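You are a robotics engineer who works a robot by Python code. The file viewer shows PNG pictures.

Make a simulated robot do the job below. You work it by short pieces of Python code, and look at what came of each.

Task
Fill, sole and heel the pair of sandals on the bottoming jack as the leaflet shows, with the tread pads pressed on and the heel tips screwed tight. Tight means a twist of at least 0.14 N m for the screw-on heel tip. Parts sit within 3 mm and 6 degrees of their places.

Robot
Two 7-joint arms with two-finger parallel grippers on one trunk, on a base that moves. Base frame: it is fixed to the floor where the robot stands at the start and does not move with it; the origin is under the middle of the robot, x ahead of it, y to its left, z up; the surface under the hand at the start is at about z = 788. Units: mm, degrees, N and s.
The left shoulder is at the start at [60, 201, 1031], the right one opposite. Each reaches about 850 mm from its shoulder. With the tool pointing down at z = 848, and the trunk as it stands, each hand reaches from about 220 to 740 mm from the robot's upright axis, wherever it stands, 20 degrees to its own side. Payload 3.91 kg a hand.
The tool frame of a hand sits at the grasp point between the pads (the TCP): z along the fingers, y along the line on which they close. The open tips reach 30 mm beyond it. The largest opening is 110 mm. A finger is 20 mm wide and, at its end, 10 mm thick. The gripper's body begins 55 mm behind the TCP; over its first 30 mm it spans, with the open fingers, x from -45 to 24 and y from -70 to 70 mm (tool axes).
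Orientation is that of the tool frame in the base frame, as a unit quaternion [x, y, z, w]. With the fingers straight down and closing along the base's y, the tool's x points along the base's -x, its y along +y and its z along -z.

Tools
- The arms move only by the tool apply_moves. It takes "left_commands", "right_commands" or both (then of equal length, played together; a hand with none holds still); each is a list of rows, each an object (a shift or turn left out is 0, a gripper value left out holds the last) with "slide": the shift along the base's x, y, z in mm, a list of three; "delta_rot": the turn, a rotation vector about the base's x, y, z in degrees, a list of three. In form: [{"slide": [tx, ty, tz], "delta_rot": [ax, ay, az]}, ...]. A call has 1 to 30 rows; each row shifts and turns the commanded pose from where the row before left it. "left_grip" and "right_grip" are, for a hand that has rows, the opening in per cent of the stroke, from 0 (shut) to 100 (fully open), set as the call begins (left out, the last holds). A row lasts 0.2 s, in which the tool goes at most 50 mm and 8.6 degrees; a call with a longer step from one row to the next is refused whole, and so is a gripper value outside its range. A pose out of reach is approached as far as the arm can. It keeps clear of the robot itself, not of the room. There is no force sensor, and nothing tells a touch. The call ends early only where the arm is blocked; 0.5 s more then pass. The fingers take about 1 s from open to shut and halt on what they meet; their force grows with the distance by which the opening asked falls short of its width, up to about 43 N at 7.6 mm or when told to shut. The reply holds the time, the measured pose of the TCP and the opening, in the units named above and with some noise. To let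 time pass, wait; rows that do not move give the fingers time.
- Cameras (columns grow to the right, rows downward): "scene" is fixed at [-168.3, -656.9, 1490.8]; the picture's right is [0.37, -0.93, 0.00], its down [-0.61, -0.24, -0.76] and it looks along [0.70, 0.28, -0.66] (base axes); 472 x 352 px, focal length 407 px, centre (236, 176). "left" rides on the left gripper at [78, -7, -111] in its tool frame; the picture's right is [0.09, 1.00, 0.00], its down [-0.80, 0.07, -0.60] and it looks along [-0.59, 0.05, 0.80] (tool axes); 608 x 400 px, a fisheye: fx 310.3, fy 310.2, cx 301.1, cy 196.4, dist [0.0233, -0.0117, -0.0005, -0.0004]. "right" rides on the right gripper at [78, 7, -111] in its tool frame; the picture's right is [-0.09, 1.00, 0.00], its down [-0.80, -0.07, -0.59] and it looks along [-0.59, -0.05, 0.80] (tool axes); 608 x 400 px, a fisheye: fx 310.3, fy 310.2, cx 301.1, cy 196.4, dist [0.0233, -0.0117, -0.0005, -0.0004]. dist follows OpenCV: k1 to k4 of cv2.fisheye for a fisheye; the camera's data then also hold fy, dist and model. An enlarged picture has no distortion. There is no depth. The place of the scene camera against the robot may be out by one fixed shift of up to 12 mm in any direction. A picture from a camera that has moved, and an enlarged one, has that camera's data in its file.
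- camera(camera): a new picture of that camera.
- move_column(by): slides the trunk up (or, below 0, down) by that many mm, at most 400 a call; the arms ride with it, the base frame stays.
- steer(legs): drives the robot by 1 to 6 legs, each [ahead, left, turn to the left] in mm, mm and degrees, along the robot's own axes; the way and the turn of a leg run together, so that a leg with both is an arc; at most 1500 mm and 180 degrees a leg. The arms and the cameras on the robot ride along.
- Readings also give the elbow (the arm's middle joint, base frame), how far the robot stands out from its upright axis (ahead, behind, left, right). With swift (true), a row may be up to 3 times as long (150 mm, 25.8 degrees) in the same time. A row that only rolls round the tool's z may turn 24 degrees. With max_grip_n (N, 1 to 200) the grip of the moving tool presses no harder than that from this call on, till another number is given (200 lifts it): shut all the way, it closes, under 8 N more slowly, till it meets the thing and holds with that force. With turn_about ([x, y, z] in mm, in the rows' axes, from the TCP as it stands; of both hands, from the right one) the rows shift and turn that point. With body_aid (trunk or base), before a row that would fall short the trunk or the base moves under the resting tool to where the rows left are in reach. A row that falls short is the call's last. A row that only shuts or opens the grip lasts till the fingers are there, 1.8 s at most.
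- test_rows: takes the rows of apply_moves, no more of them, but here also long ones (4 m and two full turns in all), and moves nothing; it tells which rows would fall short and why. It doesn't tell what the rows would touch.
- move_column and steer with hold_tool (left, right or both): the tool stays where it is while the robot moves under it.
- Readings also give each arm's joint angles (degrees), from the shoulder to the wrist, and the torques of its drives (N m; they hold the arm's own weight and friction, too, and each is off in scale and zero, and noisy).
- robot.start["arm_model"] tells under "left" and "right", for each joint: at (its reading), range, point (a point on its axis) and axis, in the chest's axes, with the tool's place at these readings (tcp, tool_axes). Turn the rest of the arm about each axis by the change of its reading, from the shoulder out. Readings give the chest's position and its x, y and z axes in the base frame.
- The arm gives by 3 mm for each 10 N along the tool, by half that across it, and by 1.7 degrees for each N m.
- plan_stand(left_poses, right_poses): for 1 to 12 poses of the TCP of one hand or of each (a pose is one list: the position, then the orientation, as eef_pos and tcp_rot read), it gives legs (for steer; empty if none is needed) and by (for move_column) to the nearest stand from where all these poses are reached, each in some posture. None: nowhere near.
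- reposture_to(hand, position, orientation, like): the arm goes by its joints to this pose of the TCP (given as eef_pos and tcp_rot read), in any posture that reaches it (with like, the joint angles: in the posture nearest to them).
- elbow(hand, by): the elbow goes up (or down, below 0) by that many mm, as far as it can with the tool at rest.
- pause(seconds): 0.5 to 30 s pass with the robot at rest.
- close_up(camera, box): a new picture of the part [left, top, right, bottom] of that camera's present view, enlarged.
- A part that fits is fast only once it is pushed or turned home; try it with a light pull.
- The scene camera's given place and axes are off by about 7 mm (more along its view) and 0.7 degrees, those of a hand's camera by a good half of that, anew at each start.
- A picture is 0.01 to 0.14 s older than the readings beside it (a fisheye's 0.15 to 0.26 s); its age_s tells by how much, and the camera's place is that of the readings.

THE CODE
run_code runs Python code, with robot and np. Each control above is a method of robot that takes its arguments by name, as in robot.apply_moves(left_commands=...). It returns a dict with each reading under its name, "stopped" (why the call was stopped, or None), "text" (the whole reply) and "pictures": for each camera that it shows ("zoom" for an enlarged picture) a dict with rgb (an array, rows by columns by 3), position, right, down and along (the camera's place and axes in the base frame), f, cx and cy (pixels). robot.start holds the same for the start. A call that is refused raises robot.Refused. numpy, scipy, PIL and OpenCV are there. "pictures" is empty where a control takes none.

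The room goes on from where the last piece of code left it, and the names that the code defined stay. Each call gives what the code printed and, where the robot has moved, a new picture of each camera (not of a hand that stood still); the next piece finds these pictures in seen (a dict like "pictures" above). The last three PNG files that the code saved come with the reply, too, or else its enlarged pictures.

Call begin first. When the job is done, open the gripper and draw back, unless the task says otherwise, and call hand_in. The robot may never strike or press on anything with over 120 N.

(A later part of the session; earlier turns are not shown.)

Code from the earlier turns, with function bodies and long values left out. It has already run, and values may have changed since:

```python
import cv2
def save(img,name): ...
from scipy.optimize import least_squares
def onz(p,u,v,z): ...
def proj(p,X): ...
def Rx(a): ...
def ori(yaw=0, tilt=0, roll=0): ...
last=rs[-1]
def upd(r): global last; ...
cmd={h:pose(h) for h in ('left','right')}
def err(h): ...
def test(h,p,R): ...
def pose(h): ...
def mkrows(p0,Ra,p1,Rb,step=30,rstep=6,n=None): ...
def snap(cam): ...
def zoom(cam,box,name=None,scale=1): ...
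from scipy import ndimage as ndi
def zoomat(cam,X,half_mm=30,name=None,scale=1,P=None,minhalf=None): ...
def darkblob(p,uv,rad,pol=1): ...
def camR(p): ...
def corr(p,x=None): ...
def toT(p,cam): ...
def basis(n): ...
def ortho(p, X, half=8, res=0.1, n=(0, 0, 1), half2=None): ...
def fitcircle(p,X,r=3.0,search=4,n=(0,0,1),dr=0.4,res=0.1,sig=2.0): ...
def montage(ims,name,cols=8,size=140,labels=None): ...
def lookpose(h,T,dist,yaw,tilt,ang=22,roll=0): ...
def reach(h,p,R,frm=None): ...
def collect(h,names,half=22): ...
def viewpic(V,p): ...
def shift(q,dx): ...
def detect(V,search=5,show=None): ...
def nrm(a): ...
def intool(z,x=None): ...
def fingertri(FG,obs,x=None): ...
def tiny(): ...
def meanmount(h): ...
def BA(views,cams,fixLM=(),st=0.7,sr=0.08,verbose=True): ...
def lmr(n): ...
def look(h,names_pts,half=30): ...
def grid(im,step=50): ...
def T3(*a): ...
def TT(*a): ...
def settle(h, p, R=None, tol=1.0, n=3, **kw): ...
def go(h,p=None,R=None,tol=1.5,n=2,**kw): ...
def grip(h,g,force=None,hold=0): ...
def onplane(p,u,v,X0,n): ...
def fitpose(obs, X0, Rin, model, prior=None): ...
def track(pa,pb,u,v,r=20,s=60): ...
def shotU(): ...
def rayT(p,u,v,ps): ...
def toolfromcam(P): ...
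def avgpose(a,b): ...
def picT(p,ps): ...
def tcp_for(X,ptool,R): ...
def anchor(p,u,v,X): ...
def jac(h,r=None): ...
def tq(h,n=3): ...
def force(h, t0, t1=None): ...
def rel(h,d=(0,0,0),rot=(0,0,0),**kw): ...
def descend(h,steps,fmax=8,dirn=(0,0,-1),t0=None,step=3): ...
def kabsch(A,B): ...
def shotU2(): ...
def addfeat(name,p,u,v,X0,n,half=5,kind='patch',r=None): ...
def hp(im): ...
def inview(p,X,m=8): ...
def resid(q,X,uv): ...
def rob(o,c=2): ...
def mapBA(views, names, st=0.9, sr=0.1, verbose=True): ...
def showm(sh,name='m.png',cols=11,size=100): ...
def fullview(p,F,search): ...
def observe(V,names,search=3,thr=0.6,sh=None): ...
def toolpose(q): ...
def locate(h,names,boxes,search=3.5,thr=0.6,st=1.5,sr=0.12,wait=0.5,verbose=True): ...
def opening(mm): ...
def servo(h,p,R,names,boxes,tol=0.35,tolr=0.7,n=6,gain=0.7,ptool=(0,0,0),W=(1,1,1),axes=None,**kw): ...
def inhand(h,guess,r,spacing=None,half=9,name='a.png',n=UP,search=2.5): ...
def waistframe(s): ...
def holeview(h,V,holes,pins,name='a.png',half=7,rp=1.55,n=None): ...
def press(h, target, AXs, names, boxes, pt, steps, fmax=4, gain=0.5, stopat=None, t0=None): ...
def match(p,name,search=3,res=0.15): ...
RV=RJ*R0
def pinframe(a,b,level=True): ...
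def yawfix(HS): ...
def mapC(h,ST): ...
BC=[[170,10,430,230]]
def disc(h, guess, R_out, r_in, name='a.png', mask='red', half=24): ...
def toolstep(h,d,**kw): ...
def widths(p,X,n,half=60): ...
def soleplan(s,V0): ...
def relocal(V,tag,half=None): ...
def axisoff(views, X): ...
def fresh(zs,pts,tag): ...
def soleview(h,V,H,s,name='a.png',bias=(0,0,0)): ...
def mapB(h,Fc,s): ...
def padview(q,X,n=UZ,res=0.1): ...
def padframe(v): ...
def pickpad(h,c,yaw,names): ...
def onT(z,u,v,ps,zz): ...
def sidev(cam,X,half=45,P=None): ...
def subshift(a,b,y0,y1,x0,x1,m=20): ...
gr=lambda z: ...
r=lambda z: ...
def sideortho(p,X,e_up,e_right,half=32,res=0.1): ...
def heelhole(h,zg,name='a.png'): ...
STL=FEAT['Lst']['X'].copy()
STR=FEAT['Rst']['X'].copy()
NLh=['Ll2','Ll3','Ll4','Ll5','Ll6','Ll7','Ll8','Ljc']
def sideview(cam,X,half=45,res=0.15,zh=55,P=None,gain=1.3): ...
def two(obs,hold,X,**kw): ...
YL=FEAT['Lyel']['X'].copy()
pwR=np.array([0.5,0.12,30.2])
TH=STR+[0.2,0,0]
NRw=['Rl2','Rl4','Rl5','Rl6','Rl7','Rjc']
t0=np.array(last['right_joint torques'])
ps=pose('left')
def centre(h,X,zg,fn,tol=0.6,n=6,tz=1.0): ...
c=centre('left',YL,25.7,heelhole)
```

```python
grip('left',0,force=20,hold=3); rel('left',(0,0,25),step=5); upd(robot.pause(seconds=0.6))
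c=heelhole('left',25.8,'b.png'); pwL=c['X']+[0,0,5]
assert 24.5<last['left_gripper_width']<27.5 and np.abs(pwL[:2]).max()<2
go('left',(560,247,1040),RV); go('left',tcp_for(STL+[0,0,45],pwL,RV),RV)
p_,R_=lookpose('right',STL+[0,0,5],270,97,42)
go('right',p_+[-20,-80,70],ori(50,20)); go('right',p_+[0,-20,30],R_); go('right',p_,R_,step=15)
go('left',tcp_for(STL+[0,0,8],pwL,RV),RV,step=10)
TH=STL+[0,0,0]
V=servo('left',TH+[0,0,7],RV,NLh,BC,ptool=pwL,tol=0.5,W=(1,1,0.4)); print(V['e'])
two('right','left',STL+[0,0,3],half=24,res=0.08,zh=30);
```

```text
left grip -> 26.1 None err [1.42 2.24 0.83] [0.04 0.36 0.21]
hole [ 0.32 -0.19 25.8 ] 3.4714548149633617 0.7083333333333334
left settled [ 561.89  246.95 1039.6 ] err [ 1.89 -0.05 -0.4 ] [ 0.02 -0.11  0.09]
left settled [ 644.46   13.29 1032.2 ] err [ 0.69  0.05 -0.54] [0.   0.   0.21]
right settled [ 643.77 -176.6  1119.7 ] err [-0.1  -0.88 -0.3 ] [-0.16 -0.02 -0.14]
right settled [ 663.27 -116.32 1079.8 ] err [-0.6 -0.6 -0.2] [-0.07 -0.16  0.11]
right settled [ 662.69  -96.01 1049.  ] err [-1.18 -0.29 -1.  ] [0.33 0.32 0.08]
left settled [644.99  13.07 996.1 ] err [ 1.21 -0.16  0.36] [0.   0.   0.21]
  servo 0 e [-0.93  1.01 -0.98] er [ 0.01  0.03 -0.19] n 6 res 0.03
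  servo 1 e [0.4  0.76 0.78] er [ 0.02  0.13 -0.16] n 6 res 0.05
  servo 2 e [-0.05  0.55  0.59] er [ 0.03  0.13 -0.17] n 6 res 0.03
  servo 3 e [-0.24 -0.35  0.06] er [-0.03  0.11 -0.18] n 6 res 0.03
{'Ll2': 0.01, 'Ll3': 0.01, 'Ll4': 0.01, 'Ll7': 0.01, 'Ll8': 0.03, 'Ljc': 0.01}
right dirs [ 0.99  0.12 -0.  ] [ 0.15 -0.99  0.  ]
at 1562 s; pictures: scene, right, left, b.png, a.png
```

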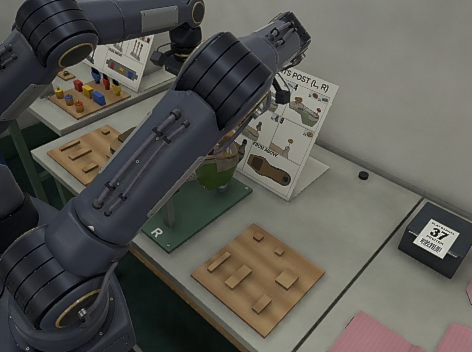

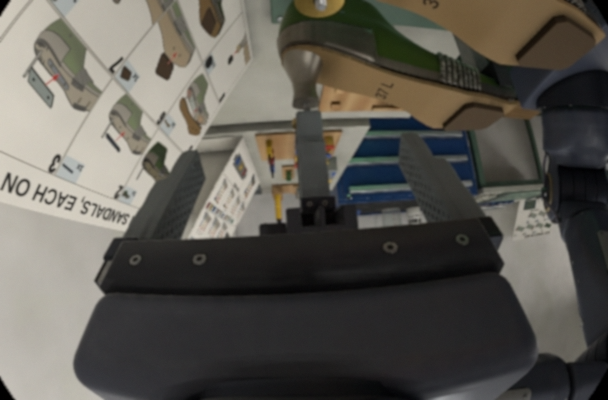

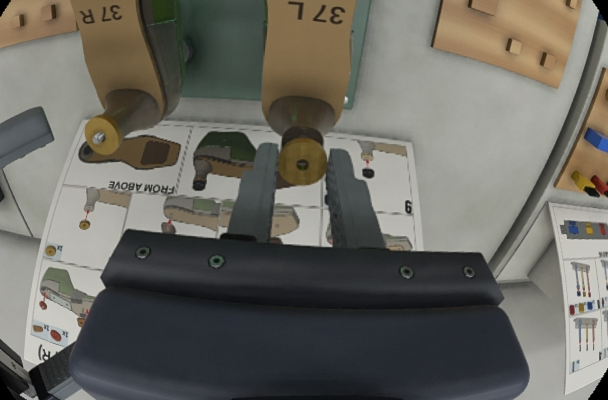

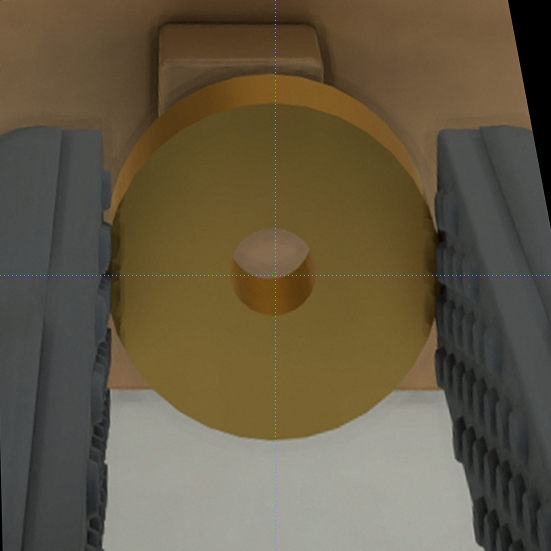

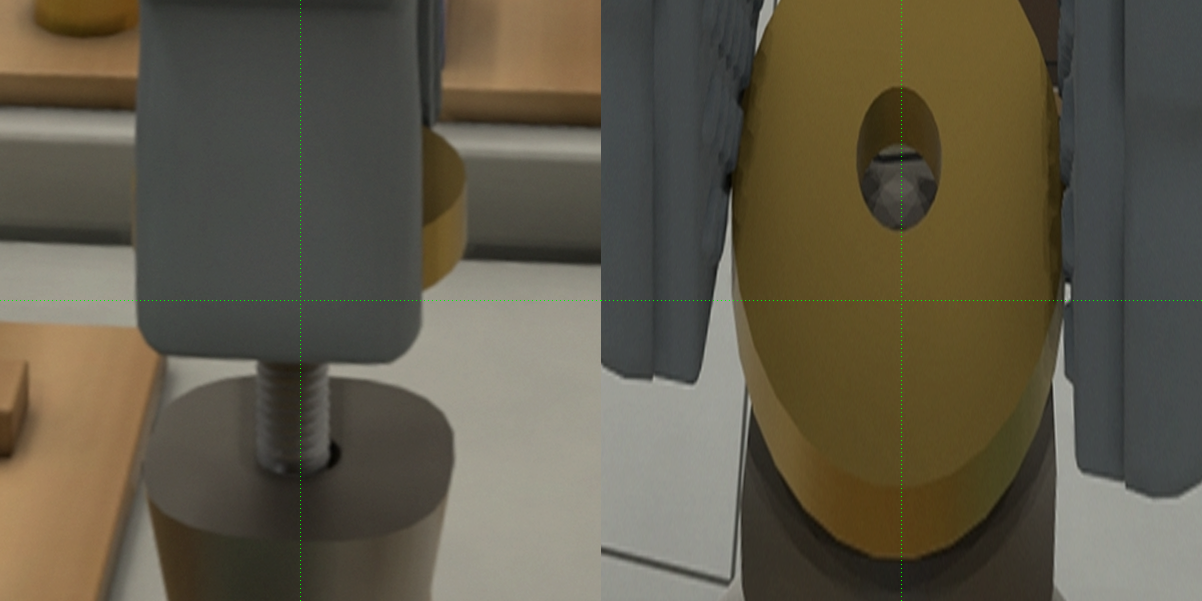

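```python
TH=STL+[-0.15,0.25,0]
t0=np.array(last['left_joint torques'])
V=press('left',TH,np.eye(3),NLh,BC,pwL,[2,2,1.5,1,1,1,1.5,2,2,1.5,1,1,1,1,1,1,1,1],fmax=2.5,t0=t0,gain=0.3)
e=V['tool'][0]+V['tool'][1].apply(pwL)-TH
if e[2]<-10.5:
    rel('left',(0,0,0.7),step=2)
    grip('left',opening(45),hold=2)
    rel('left',(0,0,40),step=6); upd(robot.pause(seconds=0.6))
two('right','left',STL+[0,0,-5],half=24,res=0.08,zh=30);
```

```text
step 2 at [-0.19 -0.92  5.6 ] F [-0.07 -0.02  0.2 ] n 6 res 0.04
  step 2 at [ 0.43 -0.5   3.44] F [ 0.11  0.   -0.09] n 6 res 0.03
  step 1.5 at [ 0.53 -0.09  2.28] F [ 0.09 -0.03  0.07] n 6 res 0.03
  step 1 at [-0.35 -0.03  1.55] F [-0.   -0.02  0.21] n 6 res 0.03
  step 1 at [0.15 0.27 0.86] F [0.12 0.03 0.04] n 6 res 0.02
  step 1 at [ 0.28 -0.98 -1.3 ] F [-0.05  0.33 -0.05] n 6 res 0.04
  step 1.5 at [ 0.01 -0.19 -2.04] F [ 0.01 -0.01  0.12] n 6 res 0.05
  step 2 at [-0.32 -0.22 -4.23] F [0.   0.03 0.25] n 6 res 0.04
  step 2 at [ 0.33  0.04 -7.3 ] F [-0.11 -0.05 -0.04] n 6 res 0.03
  step 1.5 at [-0.48 -0.31 -8.55] F [ 0.03 -0.02  0.14] n 6 res 0.04
  step 1 at [ 0.3   0.34 -9.29] F [-1.17 -0.53  0.3 ] n 6 res 0.04
  step 1 at [ 0.1  -0.26 -9.95] F [0.12 0.01 0.05] n 6 res 0.06
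  step 1 at [  0.44  -0.11 -10.5 ] F [-0.33 -0.12  1.06] n 6 res 0.09
  step 1 at [  0.29  -0.49 -10.79] F [0.59 0.23 3.66] n 6 res 0.14
left grip -> 45.1 None err [-0.2  -3.37 -0.91] [ 0.02 -0.11 -0.13]
right dirs [ 0.99  0.12 -0.  ] [ 0.14 -0.99  0.  ]
at 1581 s; pictures: scene, left, a.png
```

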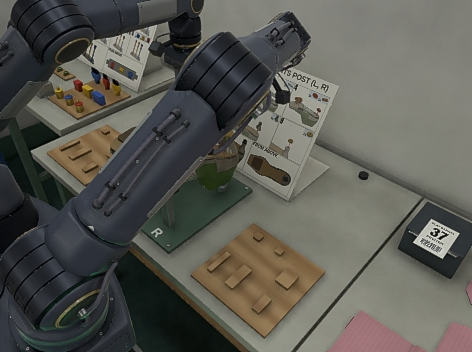

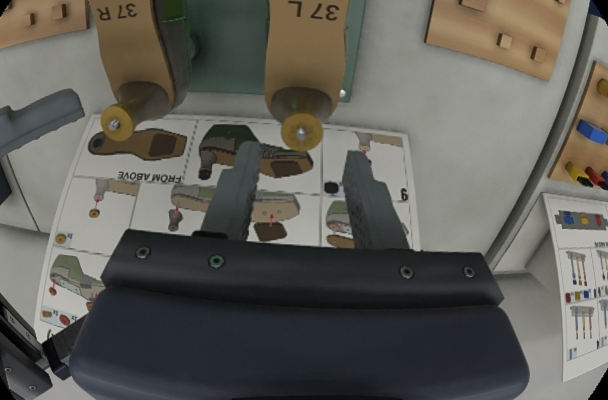

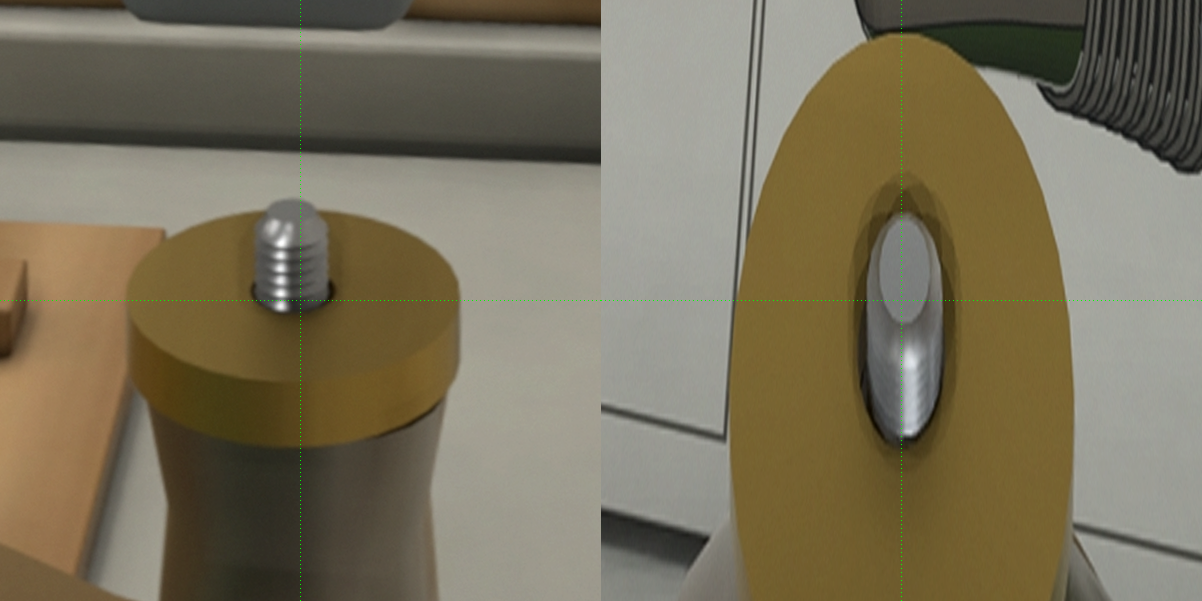

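```python
go('left',(630,30,1100),RV); go('left',(560,250,1080),RV,grip=opening(50))
go('right',cmd['right'][0]+[-20,-80,70],ori(50,20)); go('right',(560,-380,1080),RV,grip=opening(50))
TLt=np.array([919,256,789.]); TRt=np.array([935,-335,790.])
for h,T,yaws in (('left',TLt,(0,-15)),('right',TRt,(0,15))):
    for yaw in yaws:
        for tilt,dist in ((15,330),(25,300),(35,300),(45,300)):
            p_,R_=lookpose(h,T,dist,yaw,tilt); print(h,yaw,tilt,p_,reach(h,p_,R_)[0])
    for yaw in yaws:
        for tilt in (20,25,30,35,40,45,50):
            R_=ori(yaw,tilt); p_=T-R_.apply([0,0,22]); print(h,'grasp',yaw,tilt,p_,reach(h,p_,R_)[0])
```

```text
left settled [ 629.83   29.11 1099.3 ] err [-0.17 -0.89 -0.7 ] [-0.11 -0.02 -0.02]
left settled [ 558.02  249.25 1079.8 ] err [-1.98 -0.75 -0.2 ] [-0.11 -0.02 -0.02]
right settled [ 643.82 -175.39 1120.1 ] err [-0.05  0.33  0.1 ] [ 0.13 -0.1   0.13]
right settled [ 560.56 -379.63 1080.4 ] err [0.56 0.37 0.4 ] [0.22 0.05 0.09]
left 0 15 [824.47 263.   965.52] True
left 0 25 [817.2  263.   925.96] True
left 0 35 [794.96 263.   906.2 ] True
left 0 45 [776.49 263.   882.88] True
left -15 15 [829.5  287.23 965.52] False
left -15 25 [822.48 289.11 925.96] True
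left -15 35 [801.   294.87 906.2 ] True
left -15 45 [783.16 299.65 882.88] True
left grasp 0 20 [911.48 256.   809.67] False
left grasp 0 25 [909.7  256.   808.94] False
left grasp 0 30 [908.   256.   808.05] False
left grasp 0 35 [906.38 256.   807.02] True
left grasp 0 40 [904.86 256.   805.85] True
left grasp 0 45 [903.44 256.   804.56] True
left grasp 0 50 [902.15 256.   803.14] True
left grasp -15 20 [911.73 257.95 809.67] False
left grasp -15 25 [910.02 258.41 808.94] False
left grasp -15 30 [908.37 258.85 808.05] False
left grasp -15 35 [906.81 259.27 807.02] False
left grasp -15 40 [905.34 259.66 805.85] True
left grasp -15 45 [903.97 260.03 804.56] True
left grasp -15 50 [902.72 260.36 803.14] True
right 0 15 [ 840.47 -342.    966.52] True
right 0 25 [ 833.2  -342.    926.96] True
right 0 35 [ 810.96 -342.    907.2 ] True
right 0 45 [ 792.49 -342.    883.88] True
right 15 15 [ 845.5  -366.23  966.52] True
right 15 25 [ 838.48 -368.11  926.96] True
right 15 35 [ 817.   -373.87  907.2 ] True
right 15 45 [ 799.16 -378.65  883.88] True
right grasp 0 20 [ 927.48 -335.    810.67] False
right grasp 0 25 [ 925.7  -335.    809.94] False
right grasp 0 30 [ 924.   -335.    809.05] False
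right grasp 0 35 [ 922.38 -335.    808.02] True
right grasp 0 40 [ 920.86 -335.    806.85] True
right grasp 0 45 [ 919.44 -335.    805.56] True
right grasp 0 50 [ 918.15 -335.    804.14] True
right grasp 15 20 [ 927.73 -336.95  810.67] False
right grasp 15 25 [ 926.02 -337.41  809.94] False
right grasp 15 30 [ 924.37 -337.85  809.05] False
right grasp 15 35 [ 922.81 -338.27  808.02] False
right grasp 15 40 [ 921.34 -338.66  806.85] True
right grasp 15 45 [ 919.97 -339.03  805.56] True
right grasp 15 50 [ 918.72 -339.36  804.14] True
at 1593 s; pictures: scene, right, left
```

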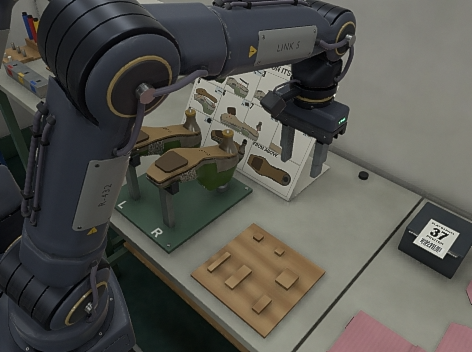

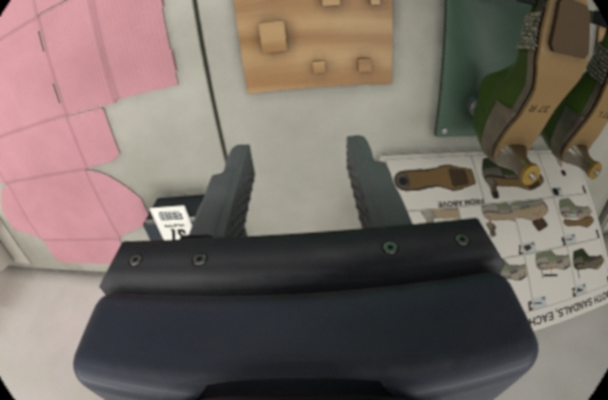

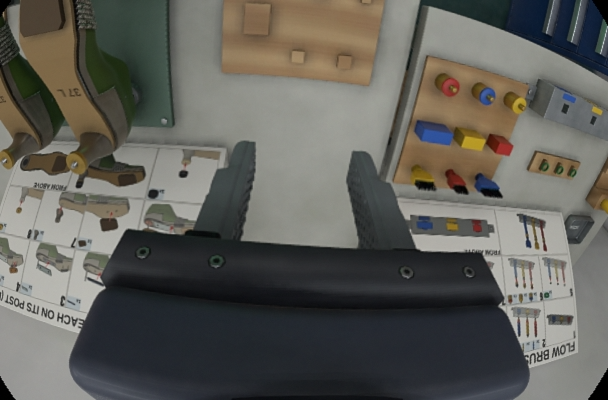

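```python
tv={}
for h,T,s in (('right',TRt,-1),('left',TLt,1)):
    go(h,(700,T[1]+s*35,1020),ori(0,20))
    p_,R_=lookpose(h,T,330,0,22); p_=p_+[0,s*30,0]; go(h,p_,R_,step=20); upd(robot.pause(seconds=0.6))
    a=zoomat(h,T,30); A=zoomat(h,T,130)
    p_,R_=lookpose(h,T,290,0,42); p_=p_+[0,s*10,0]; go(h,p_,R_,step=15); upd(robot.pause(seconds=0.6))
    b=zoomat(h,T,30); tv[h]=(a,b,A)
r=lambda z: cv2.rotate(cv2.resize(z['rgb'],(608,608)),cv2.ROTATE_180)
gm=lambda im: np.clip((im/255.)**0.6*255,0,255).astype(np.uint8)
save(gm(np.vstack([np.hstack([r(z) for z in tv[h][:2]]) for h in ('left','right')])),'a.png')
save(np.hstack([r(tv[h][2]) for h in ('left','right')]),'b.png')
```

```text
right settled [ 699.12 -370.98 1020.1 ] err [-0.88 -0.98  0.1 ] [ 0.16 -0.04  0.29]
right settled [ 820.26 -371.23  953.3 ] err [ 0.59  0.77 -0.38] [-0.03  0.13  0.07]
right settled [ 807.29 -351.05  887.2 ] err [0.7  0.95 0.37] [-0.17  0.03 -0.02]
left settled [ 700.33  289.74 1020.3 ] err [ 0.33 -1.26  0.3 ] [ 0.18 -0.29 -0.19]
left settled [802.99 291.81 953.1 ] err [-0.68 -1.19  0.42] [ 0.03 -0.09 -0.03]
left settled [789.67 272.69 885.6 ] err [-0.92 -0.31 -0.23] [-0.19 -0.23 -0.17]
at 1610 s; pictures: scene, right, left, a.png, b.png
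```

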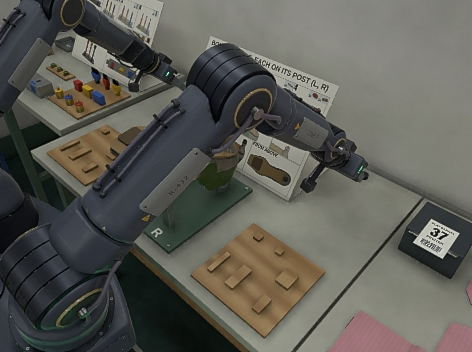

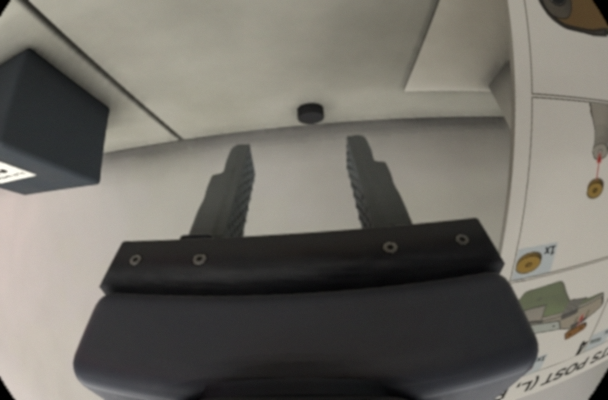

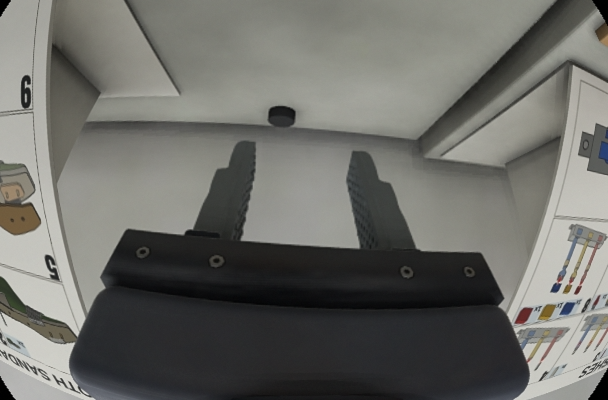

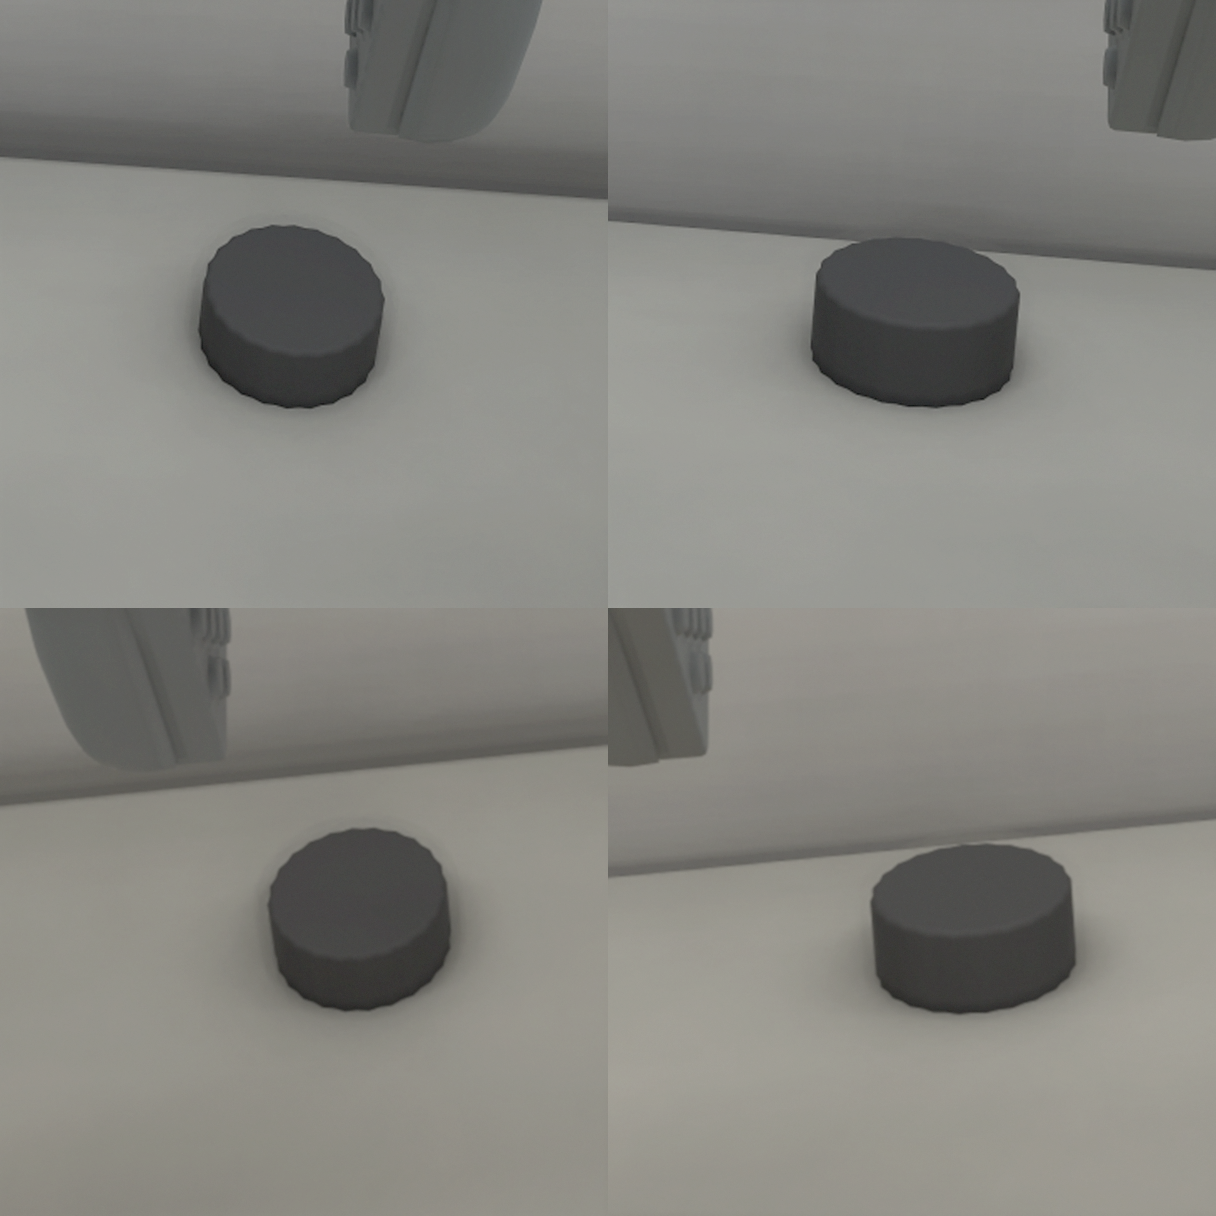

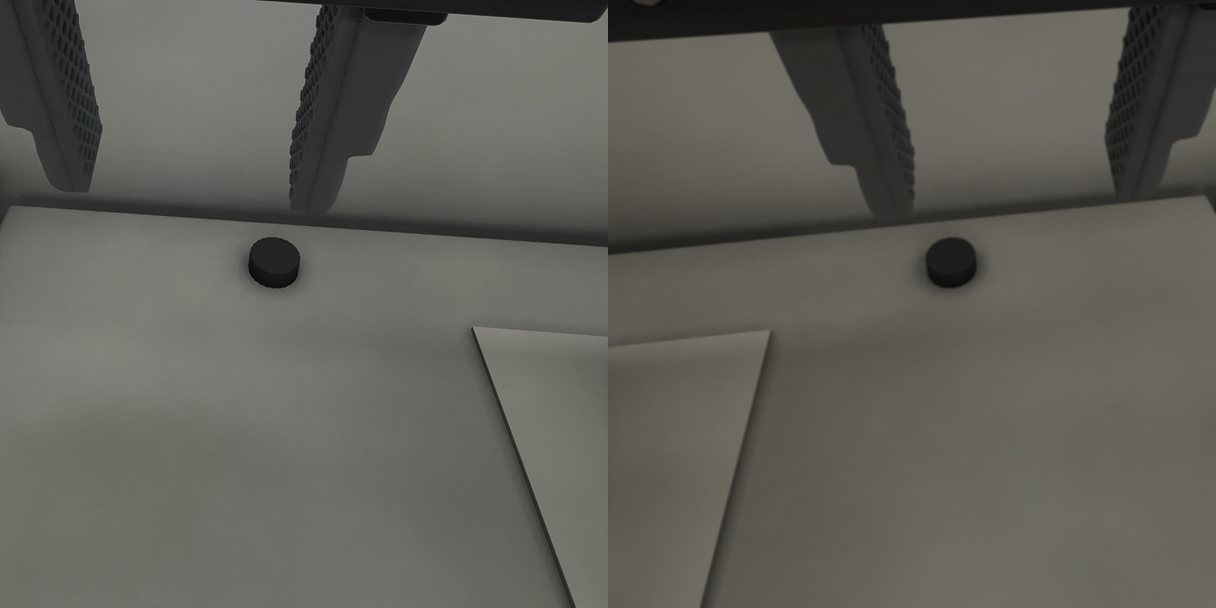

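```python
def darkmask(z,seed=None,thr=None):
    g=cv2.GaussianBlur(cv2.cvtColor(z['rgb'],cv2.COLOR_RGB2GRAY).astype(np.float32),(0,0),1.0)
    s=(int(round(seed[1])),int(round(seed[0])))
    if thr is None: thr=(np.median(g[s[0]-8:s[0]+8,s[1]-8:s[1]+8])+np.percentile(g,60))/2-8
    m=g<thr; m=ndi.binary_opening(m,iterations=2); lab,n=ndi.label(m); return ndi.binary_fill_holes(lab==lab[s])
ANG=np.linspace(0,2*np.pi,36,endpoint=False); DIRS=np.c_[np.cos(ANG),np.sin(ANG)]
def cylpts(c,R,H,n=(0,0,1)):
    e1,e2,n=basis(n); t=np.linspace(0,2*np.pi,72,endpoint=False); ring=R*(np.cos(t)[:,None]*e1+np.sin(t)[:,None]*e2)
    return np.vstack([c+ring,c+ring-H*n])
def support(m):
    ys,xs=np.nonzero(m^ndi.binary_erosion(m)); return (np.c_[xs,ys]@DIRS.T).max(0)+0.5
def fitcyl(zs,ms,c0,R0=11,H0=10,fix=False,prior=None):
    S=[support(m) for m in ms]
    def res(x):
        R,H=(R0,H0) if fix else x[3:5]
        o=[(proj(z,cylpts(x[:3],R,H))@DIRS.T).max(0)-s for z,s in zip(zs,S)]
        if prior is not None: o.append([(x[2]-prior[0])/prior[1]])
        return np.concatenate(o)
    o=least_squares(res,np.r_[c0,R0,H0] if not fix else np.array(c0,float),loss='soft_l1',f_scale=2.0); return o.x,np.abs(o.fun).mean()
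TIP={}
for h,seeds in (('left',[(607-292,607-300),(607-307,607-300)]),('right',[(607-358,607-300),(607-365,607-300)])):
    zs=tv[h][:2]; ms=[darkmask(z,np.array(s)*z['rgb'].shape[1]/608) for z,s in zip(zs,seeds)]
    x,e=fitcyl(zs,ms,TLt if h=='left' else TRt); print(h,x,e); TIP[h]=x
    for z,m in zip(zs,ms): print('  single',fitcyl([z],[m],x[:3],prior=(x[2],0.01)))
A=tv['left'][2]; print('left edge',onz(A,607-10,607-207,781),onz(A,607-600,607-246,781),'foot',onz(A,607-473,607-327,783))
A=tv['right'][2]; print('right edge',onz(A,607-10,607-253,780),onz(A,607-590,607-196,780),'foot',onz(A,607-163,607-330,782))
```

```text
left [910.72 257.41 800.73  12.6   15.85] 54.538498570359174
  single (array([908.24, 257.83, 800.73,  12.55,   9.57]), np.float64(0.6332876509519568))
  single (array([909.75, 256.48, 800.73,  36.11,  -0.  ]), np.float64(16.38228036142846))
right [ 935.34 -342.07  791.06   12.98   10.33] 0.8947514504939473
  single (array([ 935.13, -342.06,  791.06,   13.15,    9.87]), np.float64(0.7493485116795735))
  single (array([ 935.53, -342.1 ,  791.06,   12.85,   10.56]), np.float64(0.9267066926351158))
left edge [945.92 405.34 781.  ] [957.74  75.91 781.  ] foot [891.34 163.02 783.  ]
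right edge [ 966.96 -158.8   780.  ] [ 976.72 -485.38  780.  ] foot [ 905.28 -257.15  782.  ]
at 1610 s; pictures: none, as the robot has not moved
```

```python
def darkmask(z,seed,add=None):
    g=cv2.GaussianBlur(cv2.cvtColor(z['rgb'],cv2.COLOR_RGB2GRAY).astype(np.float32),(0,0),1.0)
    s=(int(round(seed[1])),int(round(seed[0])))
    v=np.median(g[s[0]-8:s[0]+8,s[1]-8:s[1]+8]); thr=v+(add if add is not None else 0.33*(np.percentile(g,60)-v))
    m=g<thr; m=ndi.binary_opening(m,iterations=3); lab,n=ndi.label(m); return ndi.binary_fill_holes(lab==lab[s])
for h,seeds in (('left',[(607-292,607-280),(607-307,607-280)]),('right',[(607-358,607-280),(607-365,607-280)])):
    zs=tv[h][:2]; ms=[darkmask(z,np.array(s)*z['rgb'].shape[1]/608) for z,s in zip(zs,seeds)]
    x,e=fitcyl(zs,ms,TLt if h=='left' else TRt); print(h,x,e); TIP[h]=x
for h in ('left','right'):
    T=TIP[h][:3]
    for tilt in (36,38,40,42):
        R_=ori(0,tilt); p_=T+[0,0,-10.2+1.5]-R_.apply([10,0,30]); print(h,tilt,p_,reach(h,p_,R_)[0],reach(h,p_+[8,0,0],R_)[0])
```

```text
left [911.94 257.24 799.55  12.58  15.3 ] 54.02357696300565
right [ 935.34 -342.06  791.05   12.92   10.3 ] 0.751729479047679
left 36 [902.39 257.24 821.  ] True True
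left 38 [901.35 257.24 820.65] True True
left 40 [900.31 257.24 820.26] True True
left 42 [899.3  257.24 819.84] True True
right 36 [ 925.8  -342.06  812.5 ] True False
right 38 [ 924.75 -342.06  812.15] True True
right 40 [ 923.72 -342.06  811.76] True True
right 42 [ 922.7  -342.06  811.34] True True
at 1610 s; pictures: scene
```

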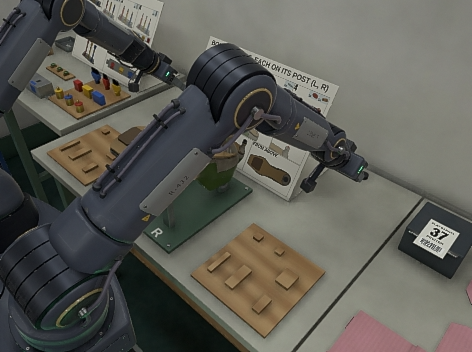

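```python
h='left'; zs=tv[h][:2]; seeds=[(607-292,607-280),(607-307,607-280)]
ms=[darkmask(z,np.array(s)*z['rgb'].shape[1]/608,add=10) for z,s in zip(zs,seeds)]
x,e=fitcyl(zs,ms,TLt); print(h,x,e); TIP[h]=x
save(np.hstack([np.dstack([m*255]*3).astype(np.uint8)//2+z['rgb']//2 for z,m in zip(zs,ms)]),'a.png')
```

```text
left [918.63 255.33 791.11  12.66  10.67] 4.49374816295034
at 1610 s; pictures: a.png
```

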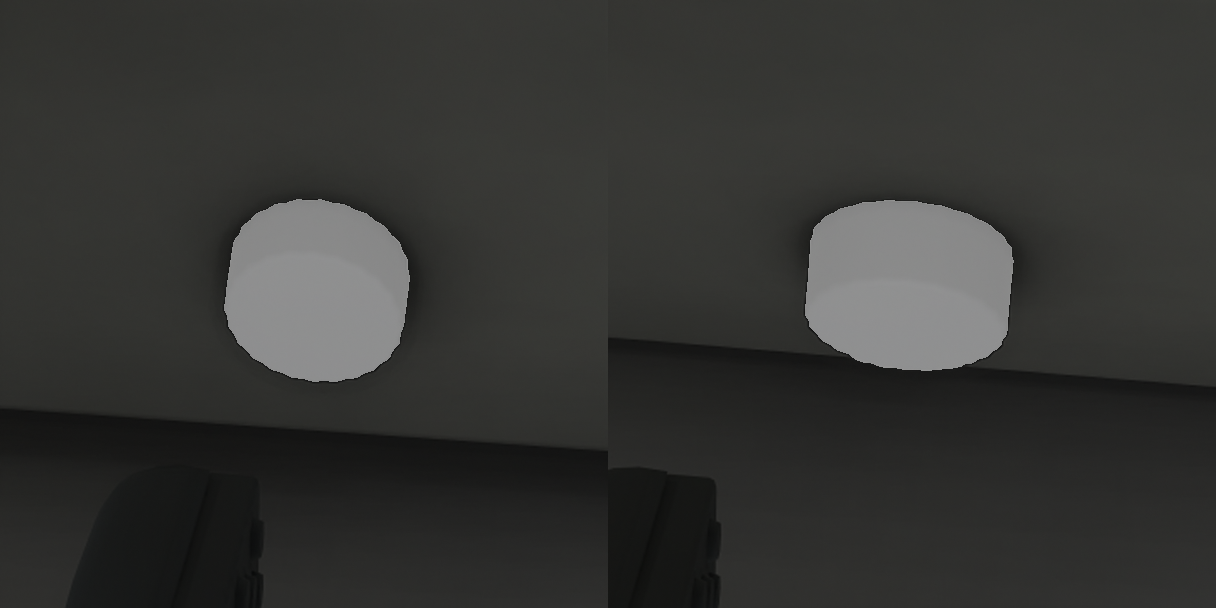

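```python
RT,HT=12.95,10.3
def tipT(h,X,name='a.png',n=None,add=12):
    # tip's top centre in the tool frame; its height is taken from the readings
    ps=pose(h); z=zoomat(h,X-[0,0,5],24); m=darkmask(z,proj(z,X),add=add)
    x,e=fitcyl([z],[m],X,RT,HT,fix=True,prior=(X[2],0.3)); x2,e2=fitcyl([z],[m],X,RT,HT,fix=True)
    im=gm(z['rgb'])
    for u in proj(z,cylpts(x,RT,HT)): cv2.circle(im,(int(u[0]*16),int(u[1]*16)),12,(0,255,0),-1,cv2.LINE_AA,4)
    save(cv2.rotate(im,cv2.ROTATE_180),name)
    print('tip',x,'res %.1f'%e,'free',x2,'res %.1f'%e2,'TCP',ps[0]); return x,ps
R40=ori(0,40)
def tipgrasp(T): return T+[0,0,-HT+1.0]-R40.apply([10,0,30])
h='right'; T=TIP[h][:3].copy(); pg=tipgrasp(T)
go(h,pg+[-30,0,45],R40,grip=opening(44),step=15); go(h,pg+[0,0,14],R40,step=10); upd(robot.pause(seconds=0.6))
x,ps=tipT(h,T); print(pg)
```

```text
right settled [ 893.95 -341.4   855.6 ] err [ 0.23  0.66 -0.56] [ 0.14 -0.17 -0.14]
right settled [ 923.33 -341.84  826.4 ] err [-0.39  0.23  1.24] [ 0.21 -0.15 -0.  ]
tip [ 936.7  -342.69  790.47] res 1.2 free [ 936.81 -342.7   790.4 ] res 1.1 TCP [ 923.56 -341.85  826.3 ]
[ 923.72 -342.06  811.16]
at 1615 s; pictures: scene, right, a.png
```

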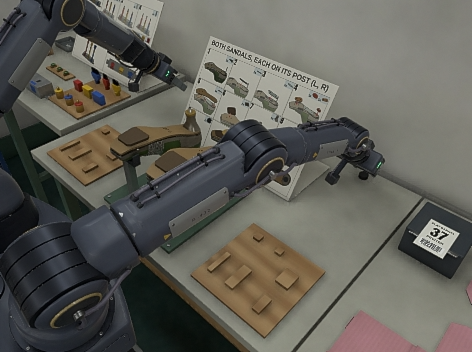

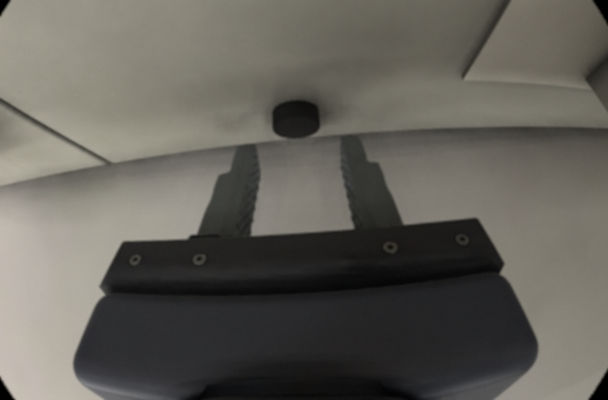

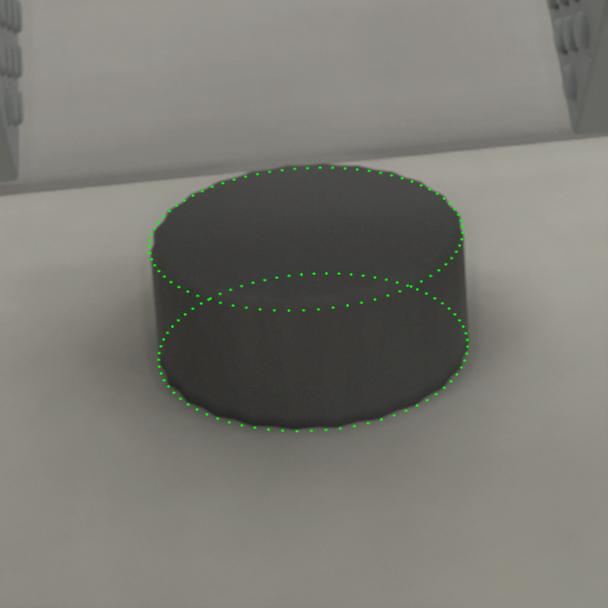

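```python
T=np.array([936.1,-342.5,790.7]); pg=tipgrasp(T)
d=pg+[0,0,14]-pose(h)[0]; rel(h,[d[0],d[1],0],step=3)
dz=pose(h)[0][2]-pg[2]; print(dz)
ok=descend(h,[4,4,2.5,1.5,1.5,dz-13.5],fmax=3)
upd(robot.pause(seconds=0.6)); x,ps=tipT(h,T); print('want',tipgrasp(x))
```

```text
14.790790609565079
4.0 pos [ 923.71 -342.22  821.7 ] err [-0.93  0.49  0.54] F [-1.13  0.08  0.68]
8.0 pos [ 924.45 -342.46  817.2 ] err [-0.19  0.25  0.04] F [-1.21  0.06  0.83]
10.5 pos [ 925.12 -341.97  816.1 ] err [0.48 0.74 1.44] F [-0.34 -0.2   0.47]
12.0 pos [ 923.62 -340.96  813.7 ] err [-1.02  1.75  0.54] F [-0.33  0.01  0.68]
13.5 pos [ 924.3  -343.93  812.3 ] err [-0.34 -1.22  0.64] F [ 0.13 -0.03  0.03]
14.8 pos [ 923.67 -343.97  811.5 ] err [-0.97 -1.26  1.13] F [-0.8  -0.17  0.36]
tip [ 935.15 -342.17  792.09] res 2.8 free [ 934.94 -342.16  792.19] res 2.8 TCP [ 923.71 -344.06  811.8 ]
want [ 923.53 -342.17  812.2 ]
at 1620 s; pictures: scene, right, a.png
```

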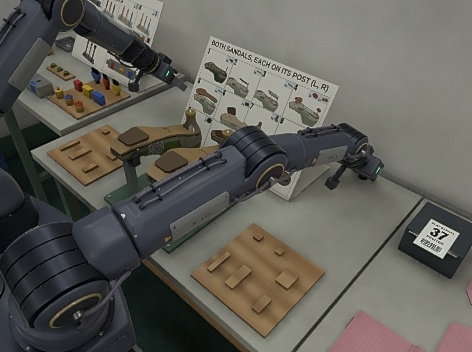

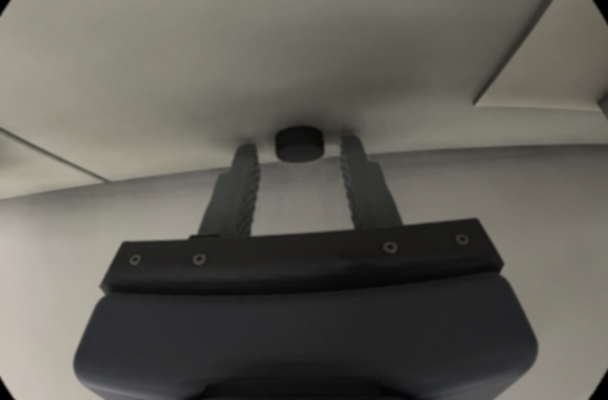

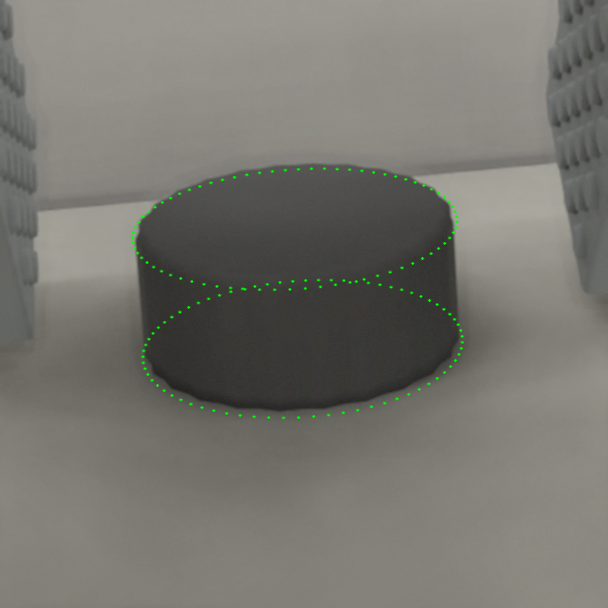

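```python
rel(h,(0.5,0.8,0),step=2)
zA=zoom(h,[240,90,360,210])
grip(h,0,force=20,hold=3); zG=pose(h)[0].copy(); rel(h,(-3,0,25),step=5); upd(robot.pause(seconds=0.6))
zB=zoom(h,[240,90,360,210]); save(gm(np.hstack([r(zA),r(zB)])),'a.png'); print(zG,last[h+'_gripper_width'])
```

```text
right grip -> 25.4 None err [-0.45 -0.34  1.73] [-0.04  0.17 -0.19]
[ 924.69 -342.25  812.1 ] 25.4
at 1625 s; pictures: scene, right, a.png
```

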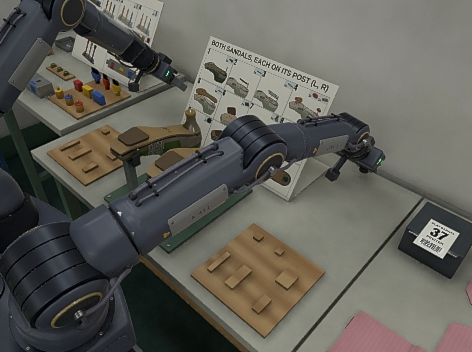

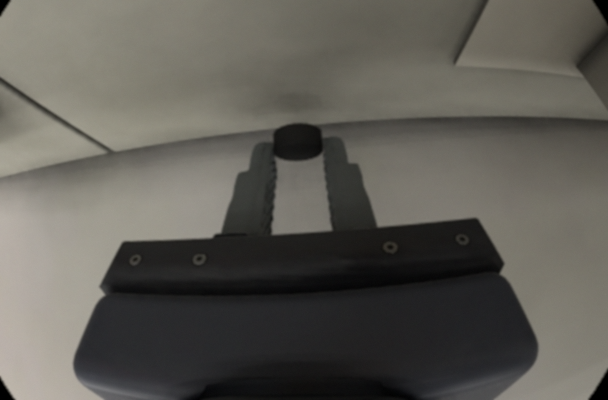

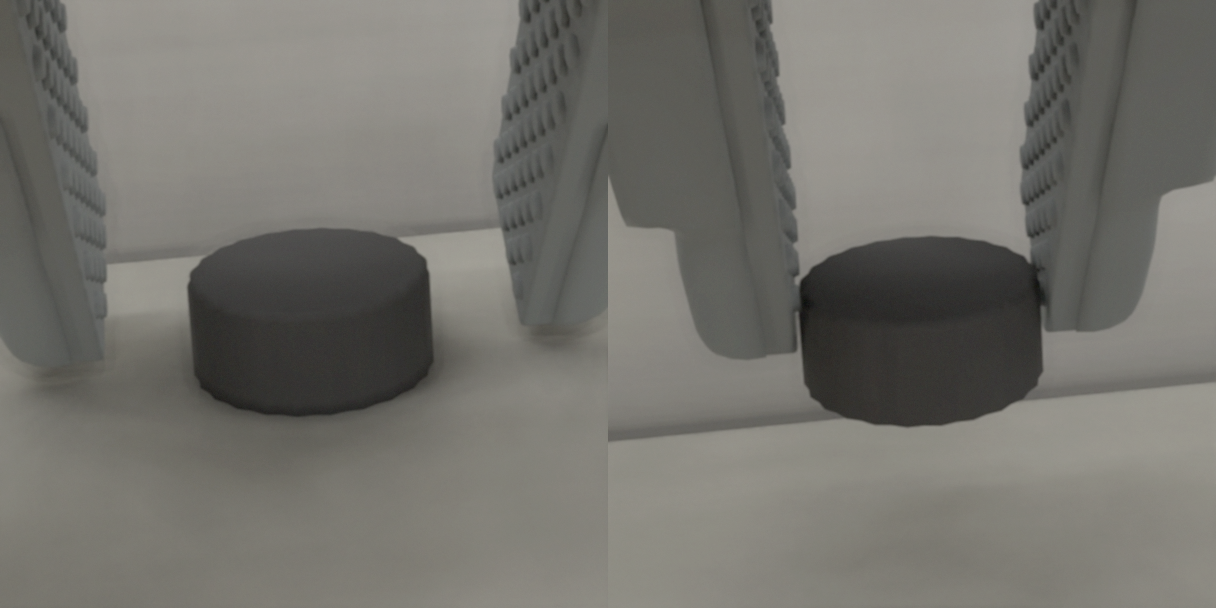

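```python
def setdown(h,spot,zg):
    go(h,[spot[0]-11.6,spot[1],zg+22],R40,step=12)
    go(h,[spot[0]-11.6,spot[1],zg+7],R40,step=5)
    ok=descend(h,[2,1.5,1,1,1,1,1,1,1,1,1],fmax=2)
    return ok
ok=setdown('right',(715,-375),812.1)
zB=zoom(h,[240,90,360,210]); save(gm(r(zB)),'a.png')
```

```text
right settled [ 703.01 -374.89  834.9 ] err [-0.39  0.11  0.8 ] [ 0.03  0.18 -0.04]
right settled [ 703.82 -374.23  819.9 ] err [0.42 0.77 0.8 ] [ 0.03  0.18 -0.04]
2.0 pos [ 703.73 -372.97  817.4 ] err [0.33 2.03 0.3 ] F [ 1.08 -0.11 -0.69]
3.5 pos [ 704.11 -373.9   815.8 ] err [0.71 1.1  0.2 ] F [ 0.37 -0.14 -0.34]
4.5 pos [ 703.67 -374.94  812.9 ] err [ 0.27  0.06 -1.7 ] F [ 0.47 -0.37 -0.01]
5.5 pos [ 703.64 -374.85  813.  ] err [ 0.24  0.15 -0.6 ] F [ 1.64 -0.1  -1.45]
6.5 pos [ 703.47 -375.24  812.3 ] err [ 0.07 -0.24 -0.3 ] F [ 0.49 -0.22 -0.29]
7.5 pos [ 703.1  -374.85  812.6 ] err [-0.3   0.15  1.  ] F [ 2.97 -0.79 -0.1 ]
8.5 pos [ 703.06 -374.76  812.5 ] err [-0.34  0.24  1.9 ] F [ 0.19 -1.12  3.81]
contact
at 1635 s; pictures: scene, right, a.png
```

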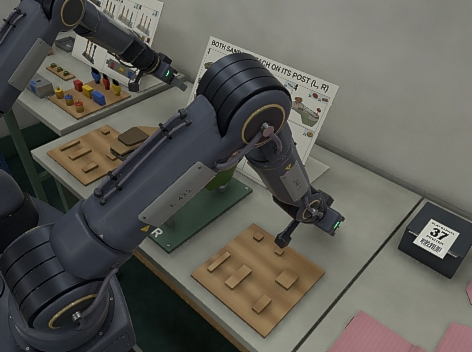

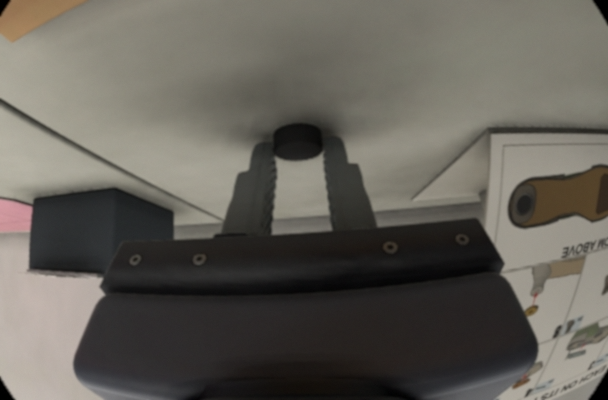

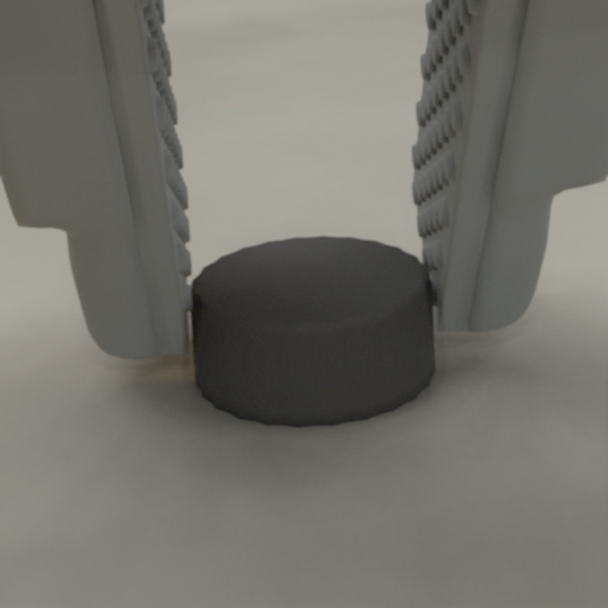

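```python
rel(h,(0,0,1),step=2); grip(h,opening(44),hold=2); rel(h,(0,0,60),step=8)
SPR=np.array([714.7,-374.8,791.0])
go('right',SPR+[0,0,90],RV,step=15)
h='left'; T=TIP[h][:3].copy(); pg=tipgrasp(T)
go(h,pg+[-30,0,45],R40,grip=opening(44),step=15); go(h,pg+[0,0,14],R40,step=10); upd(robot.pause(seconds=0.6))
x,ps=tipT(h,T,add=9); print(pg)
```

```text
right grip -> 44.4 None err [-0.3  -0.39 -1.7 ] [ 0.06 -0.03  0.33]
right settled [ 713.83 -374.65  881.8 ] err [-0.87  0.15  0.8 ] [-0.09 -0.14  0.32]
left settled [876.76 255.59 855.6 ] err [-0.25  0.26 -0.62] [-0.04  0.17 -0.19]
left settled [907.15 254.27 825.5 ] err [ 0.15 -1.06  0.28] [-0.05 -0.32 -0.21]
tip [919.78 254.94 789.33] res 1.3 free [919.91 254.95 789.26] res 1.1 TCP [907.32 254.13 826.  ]
[907.   255.33 811.22]
at 1648 s; pictures: scene, right, left, a.png
```

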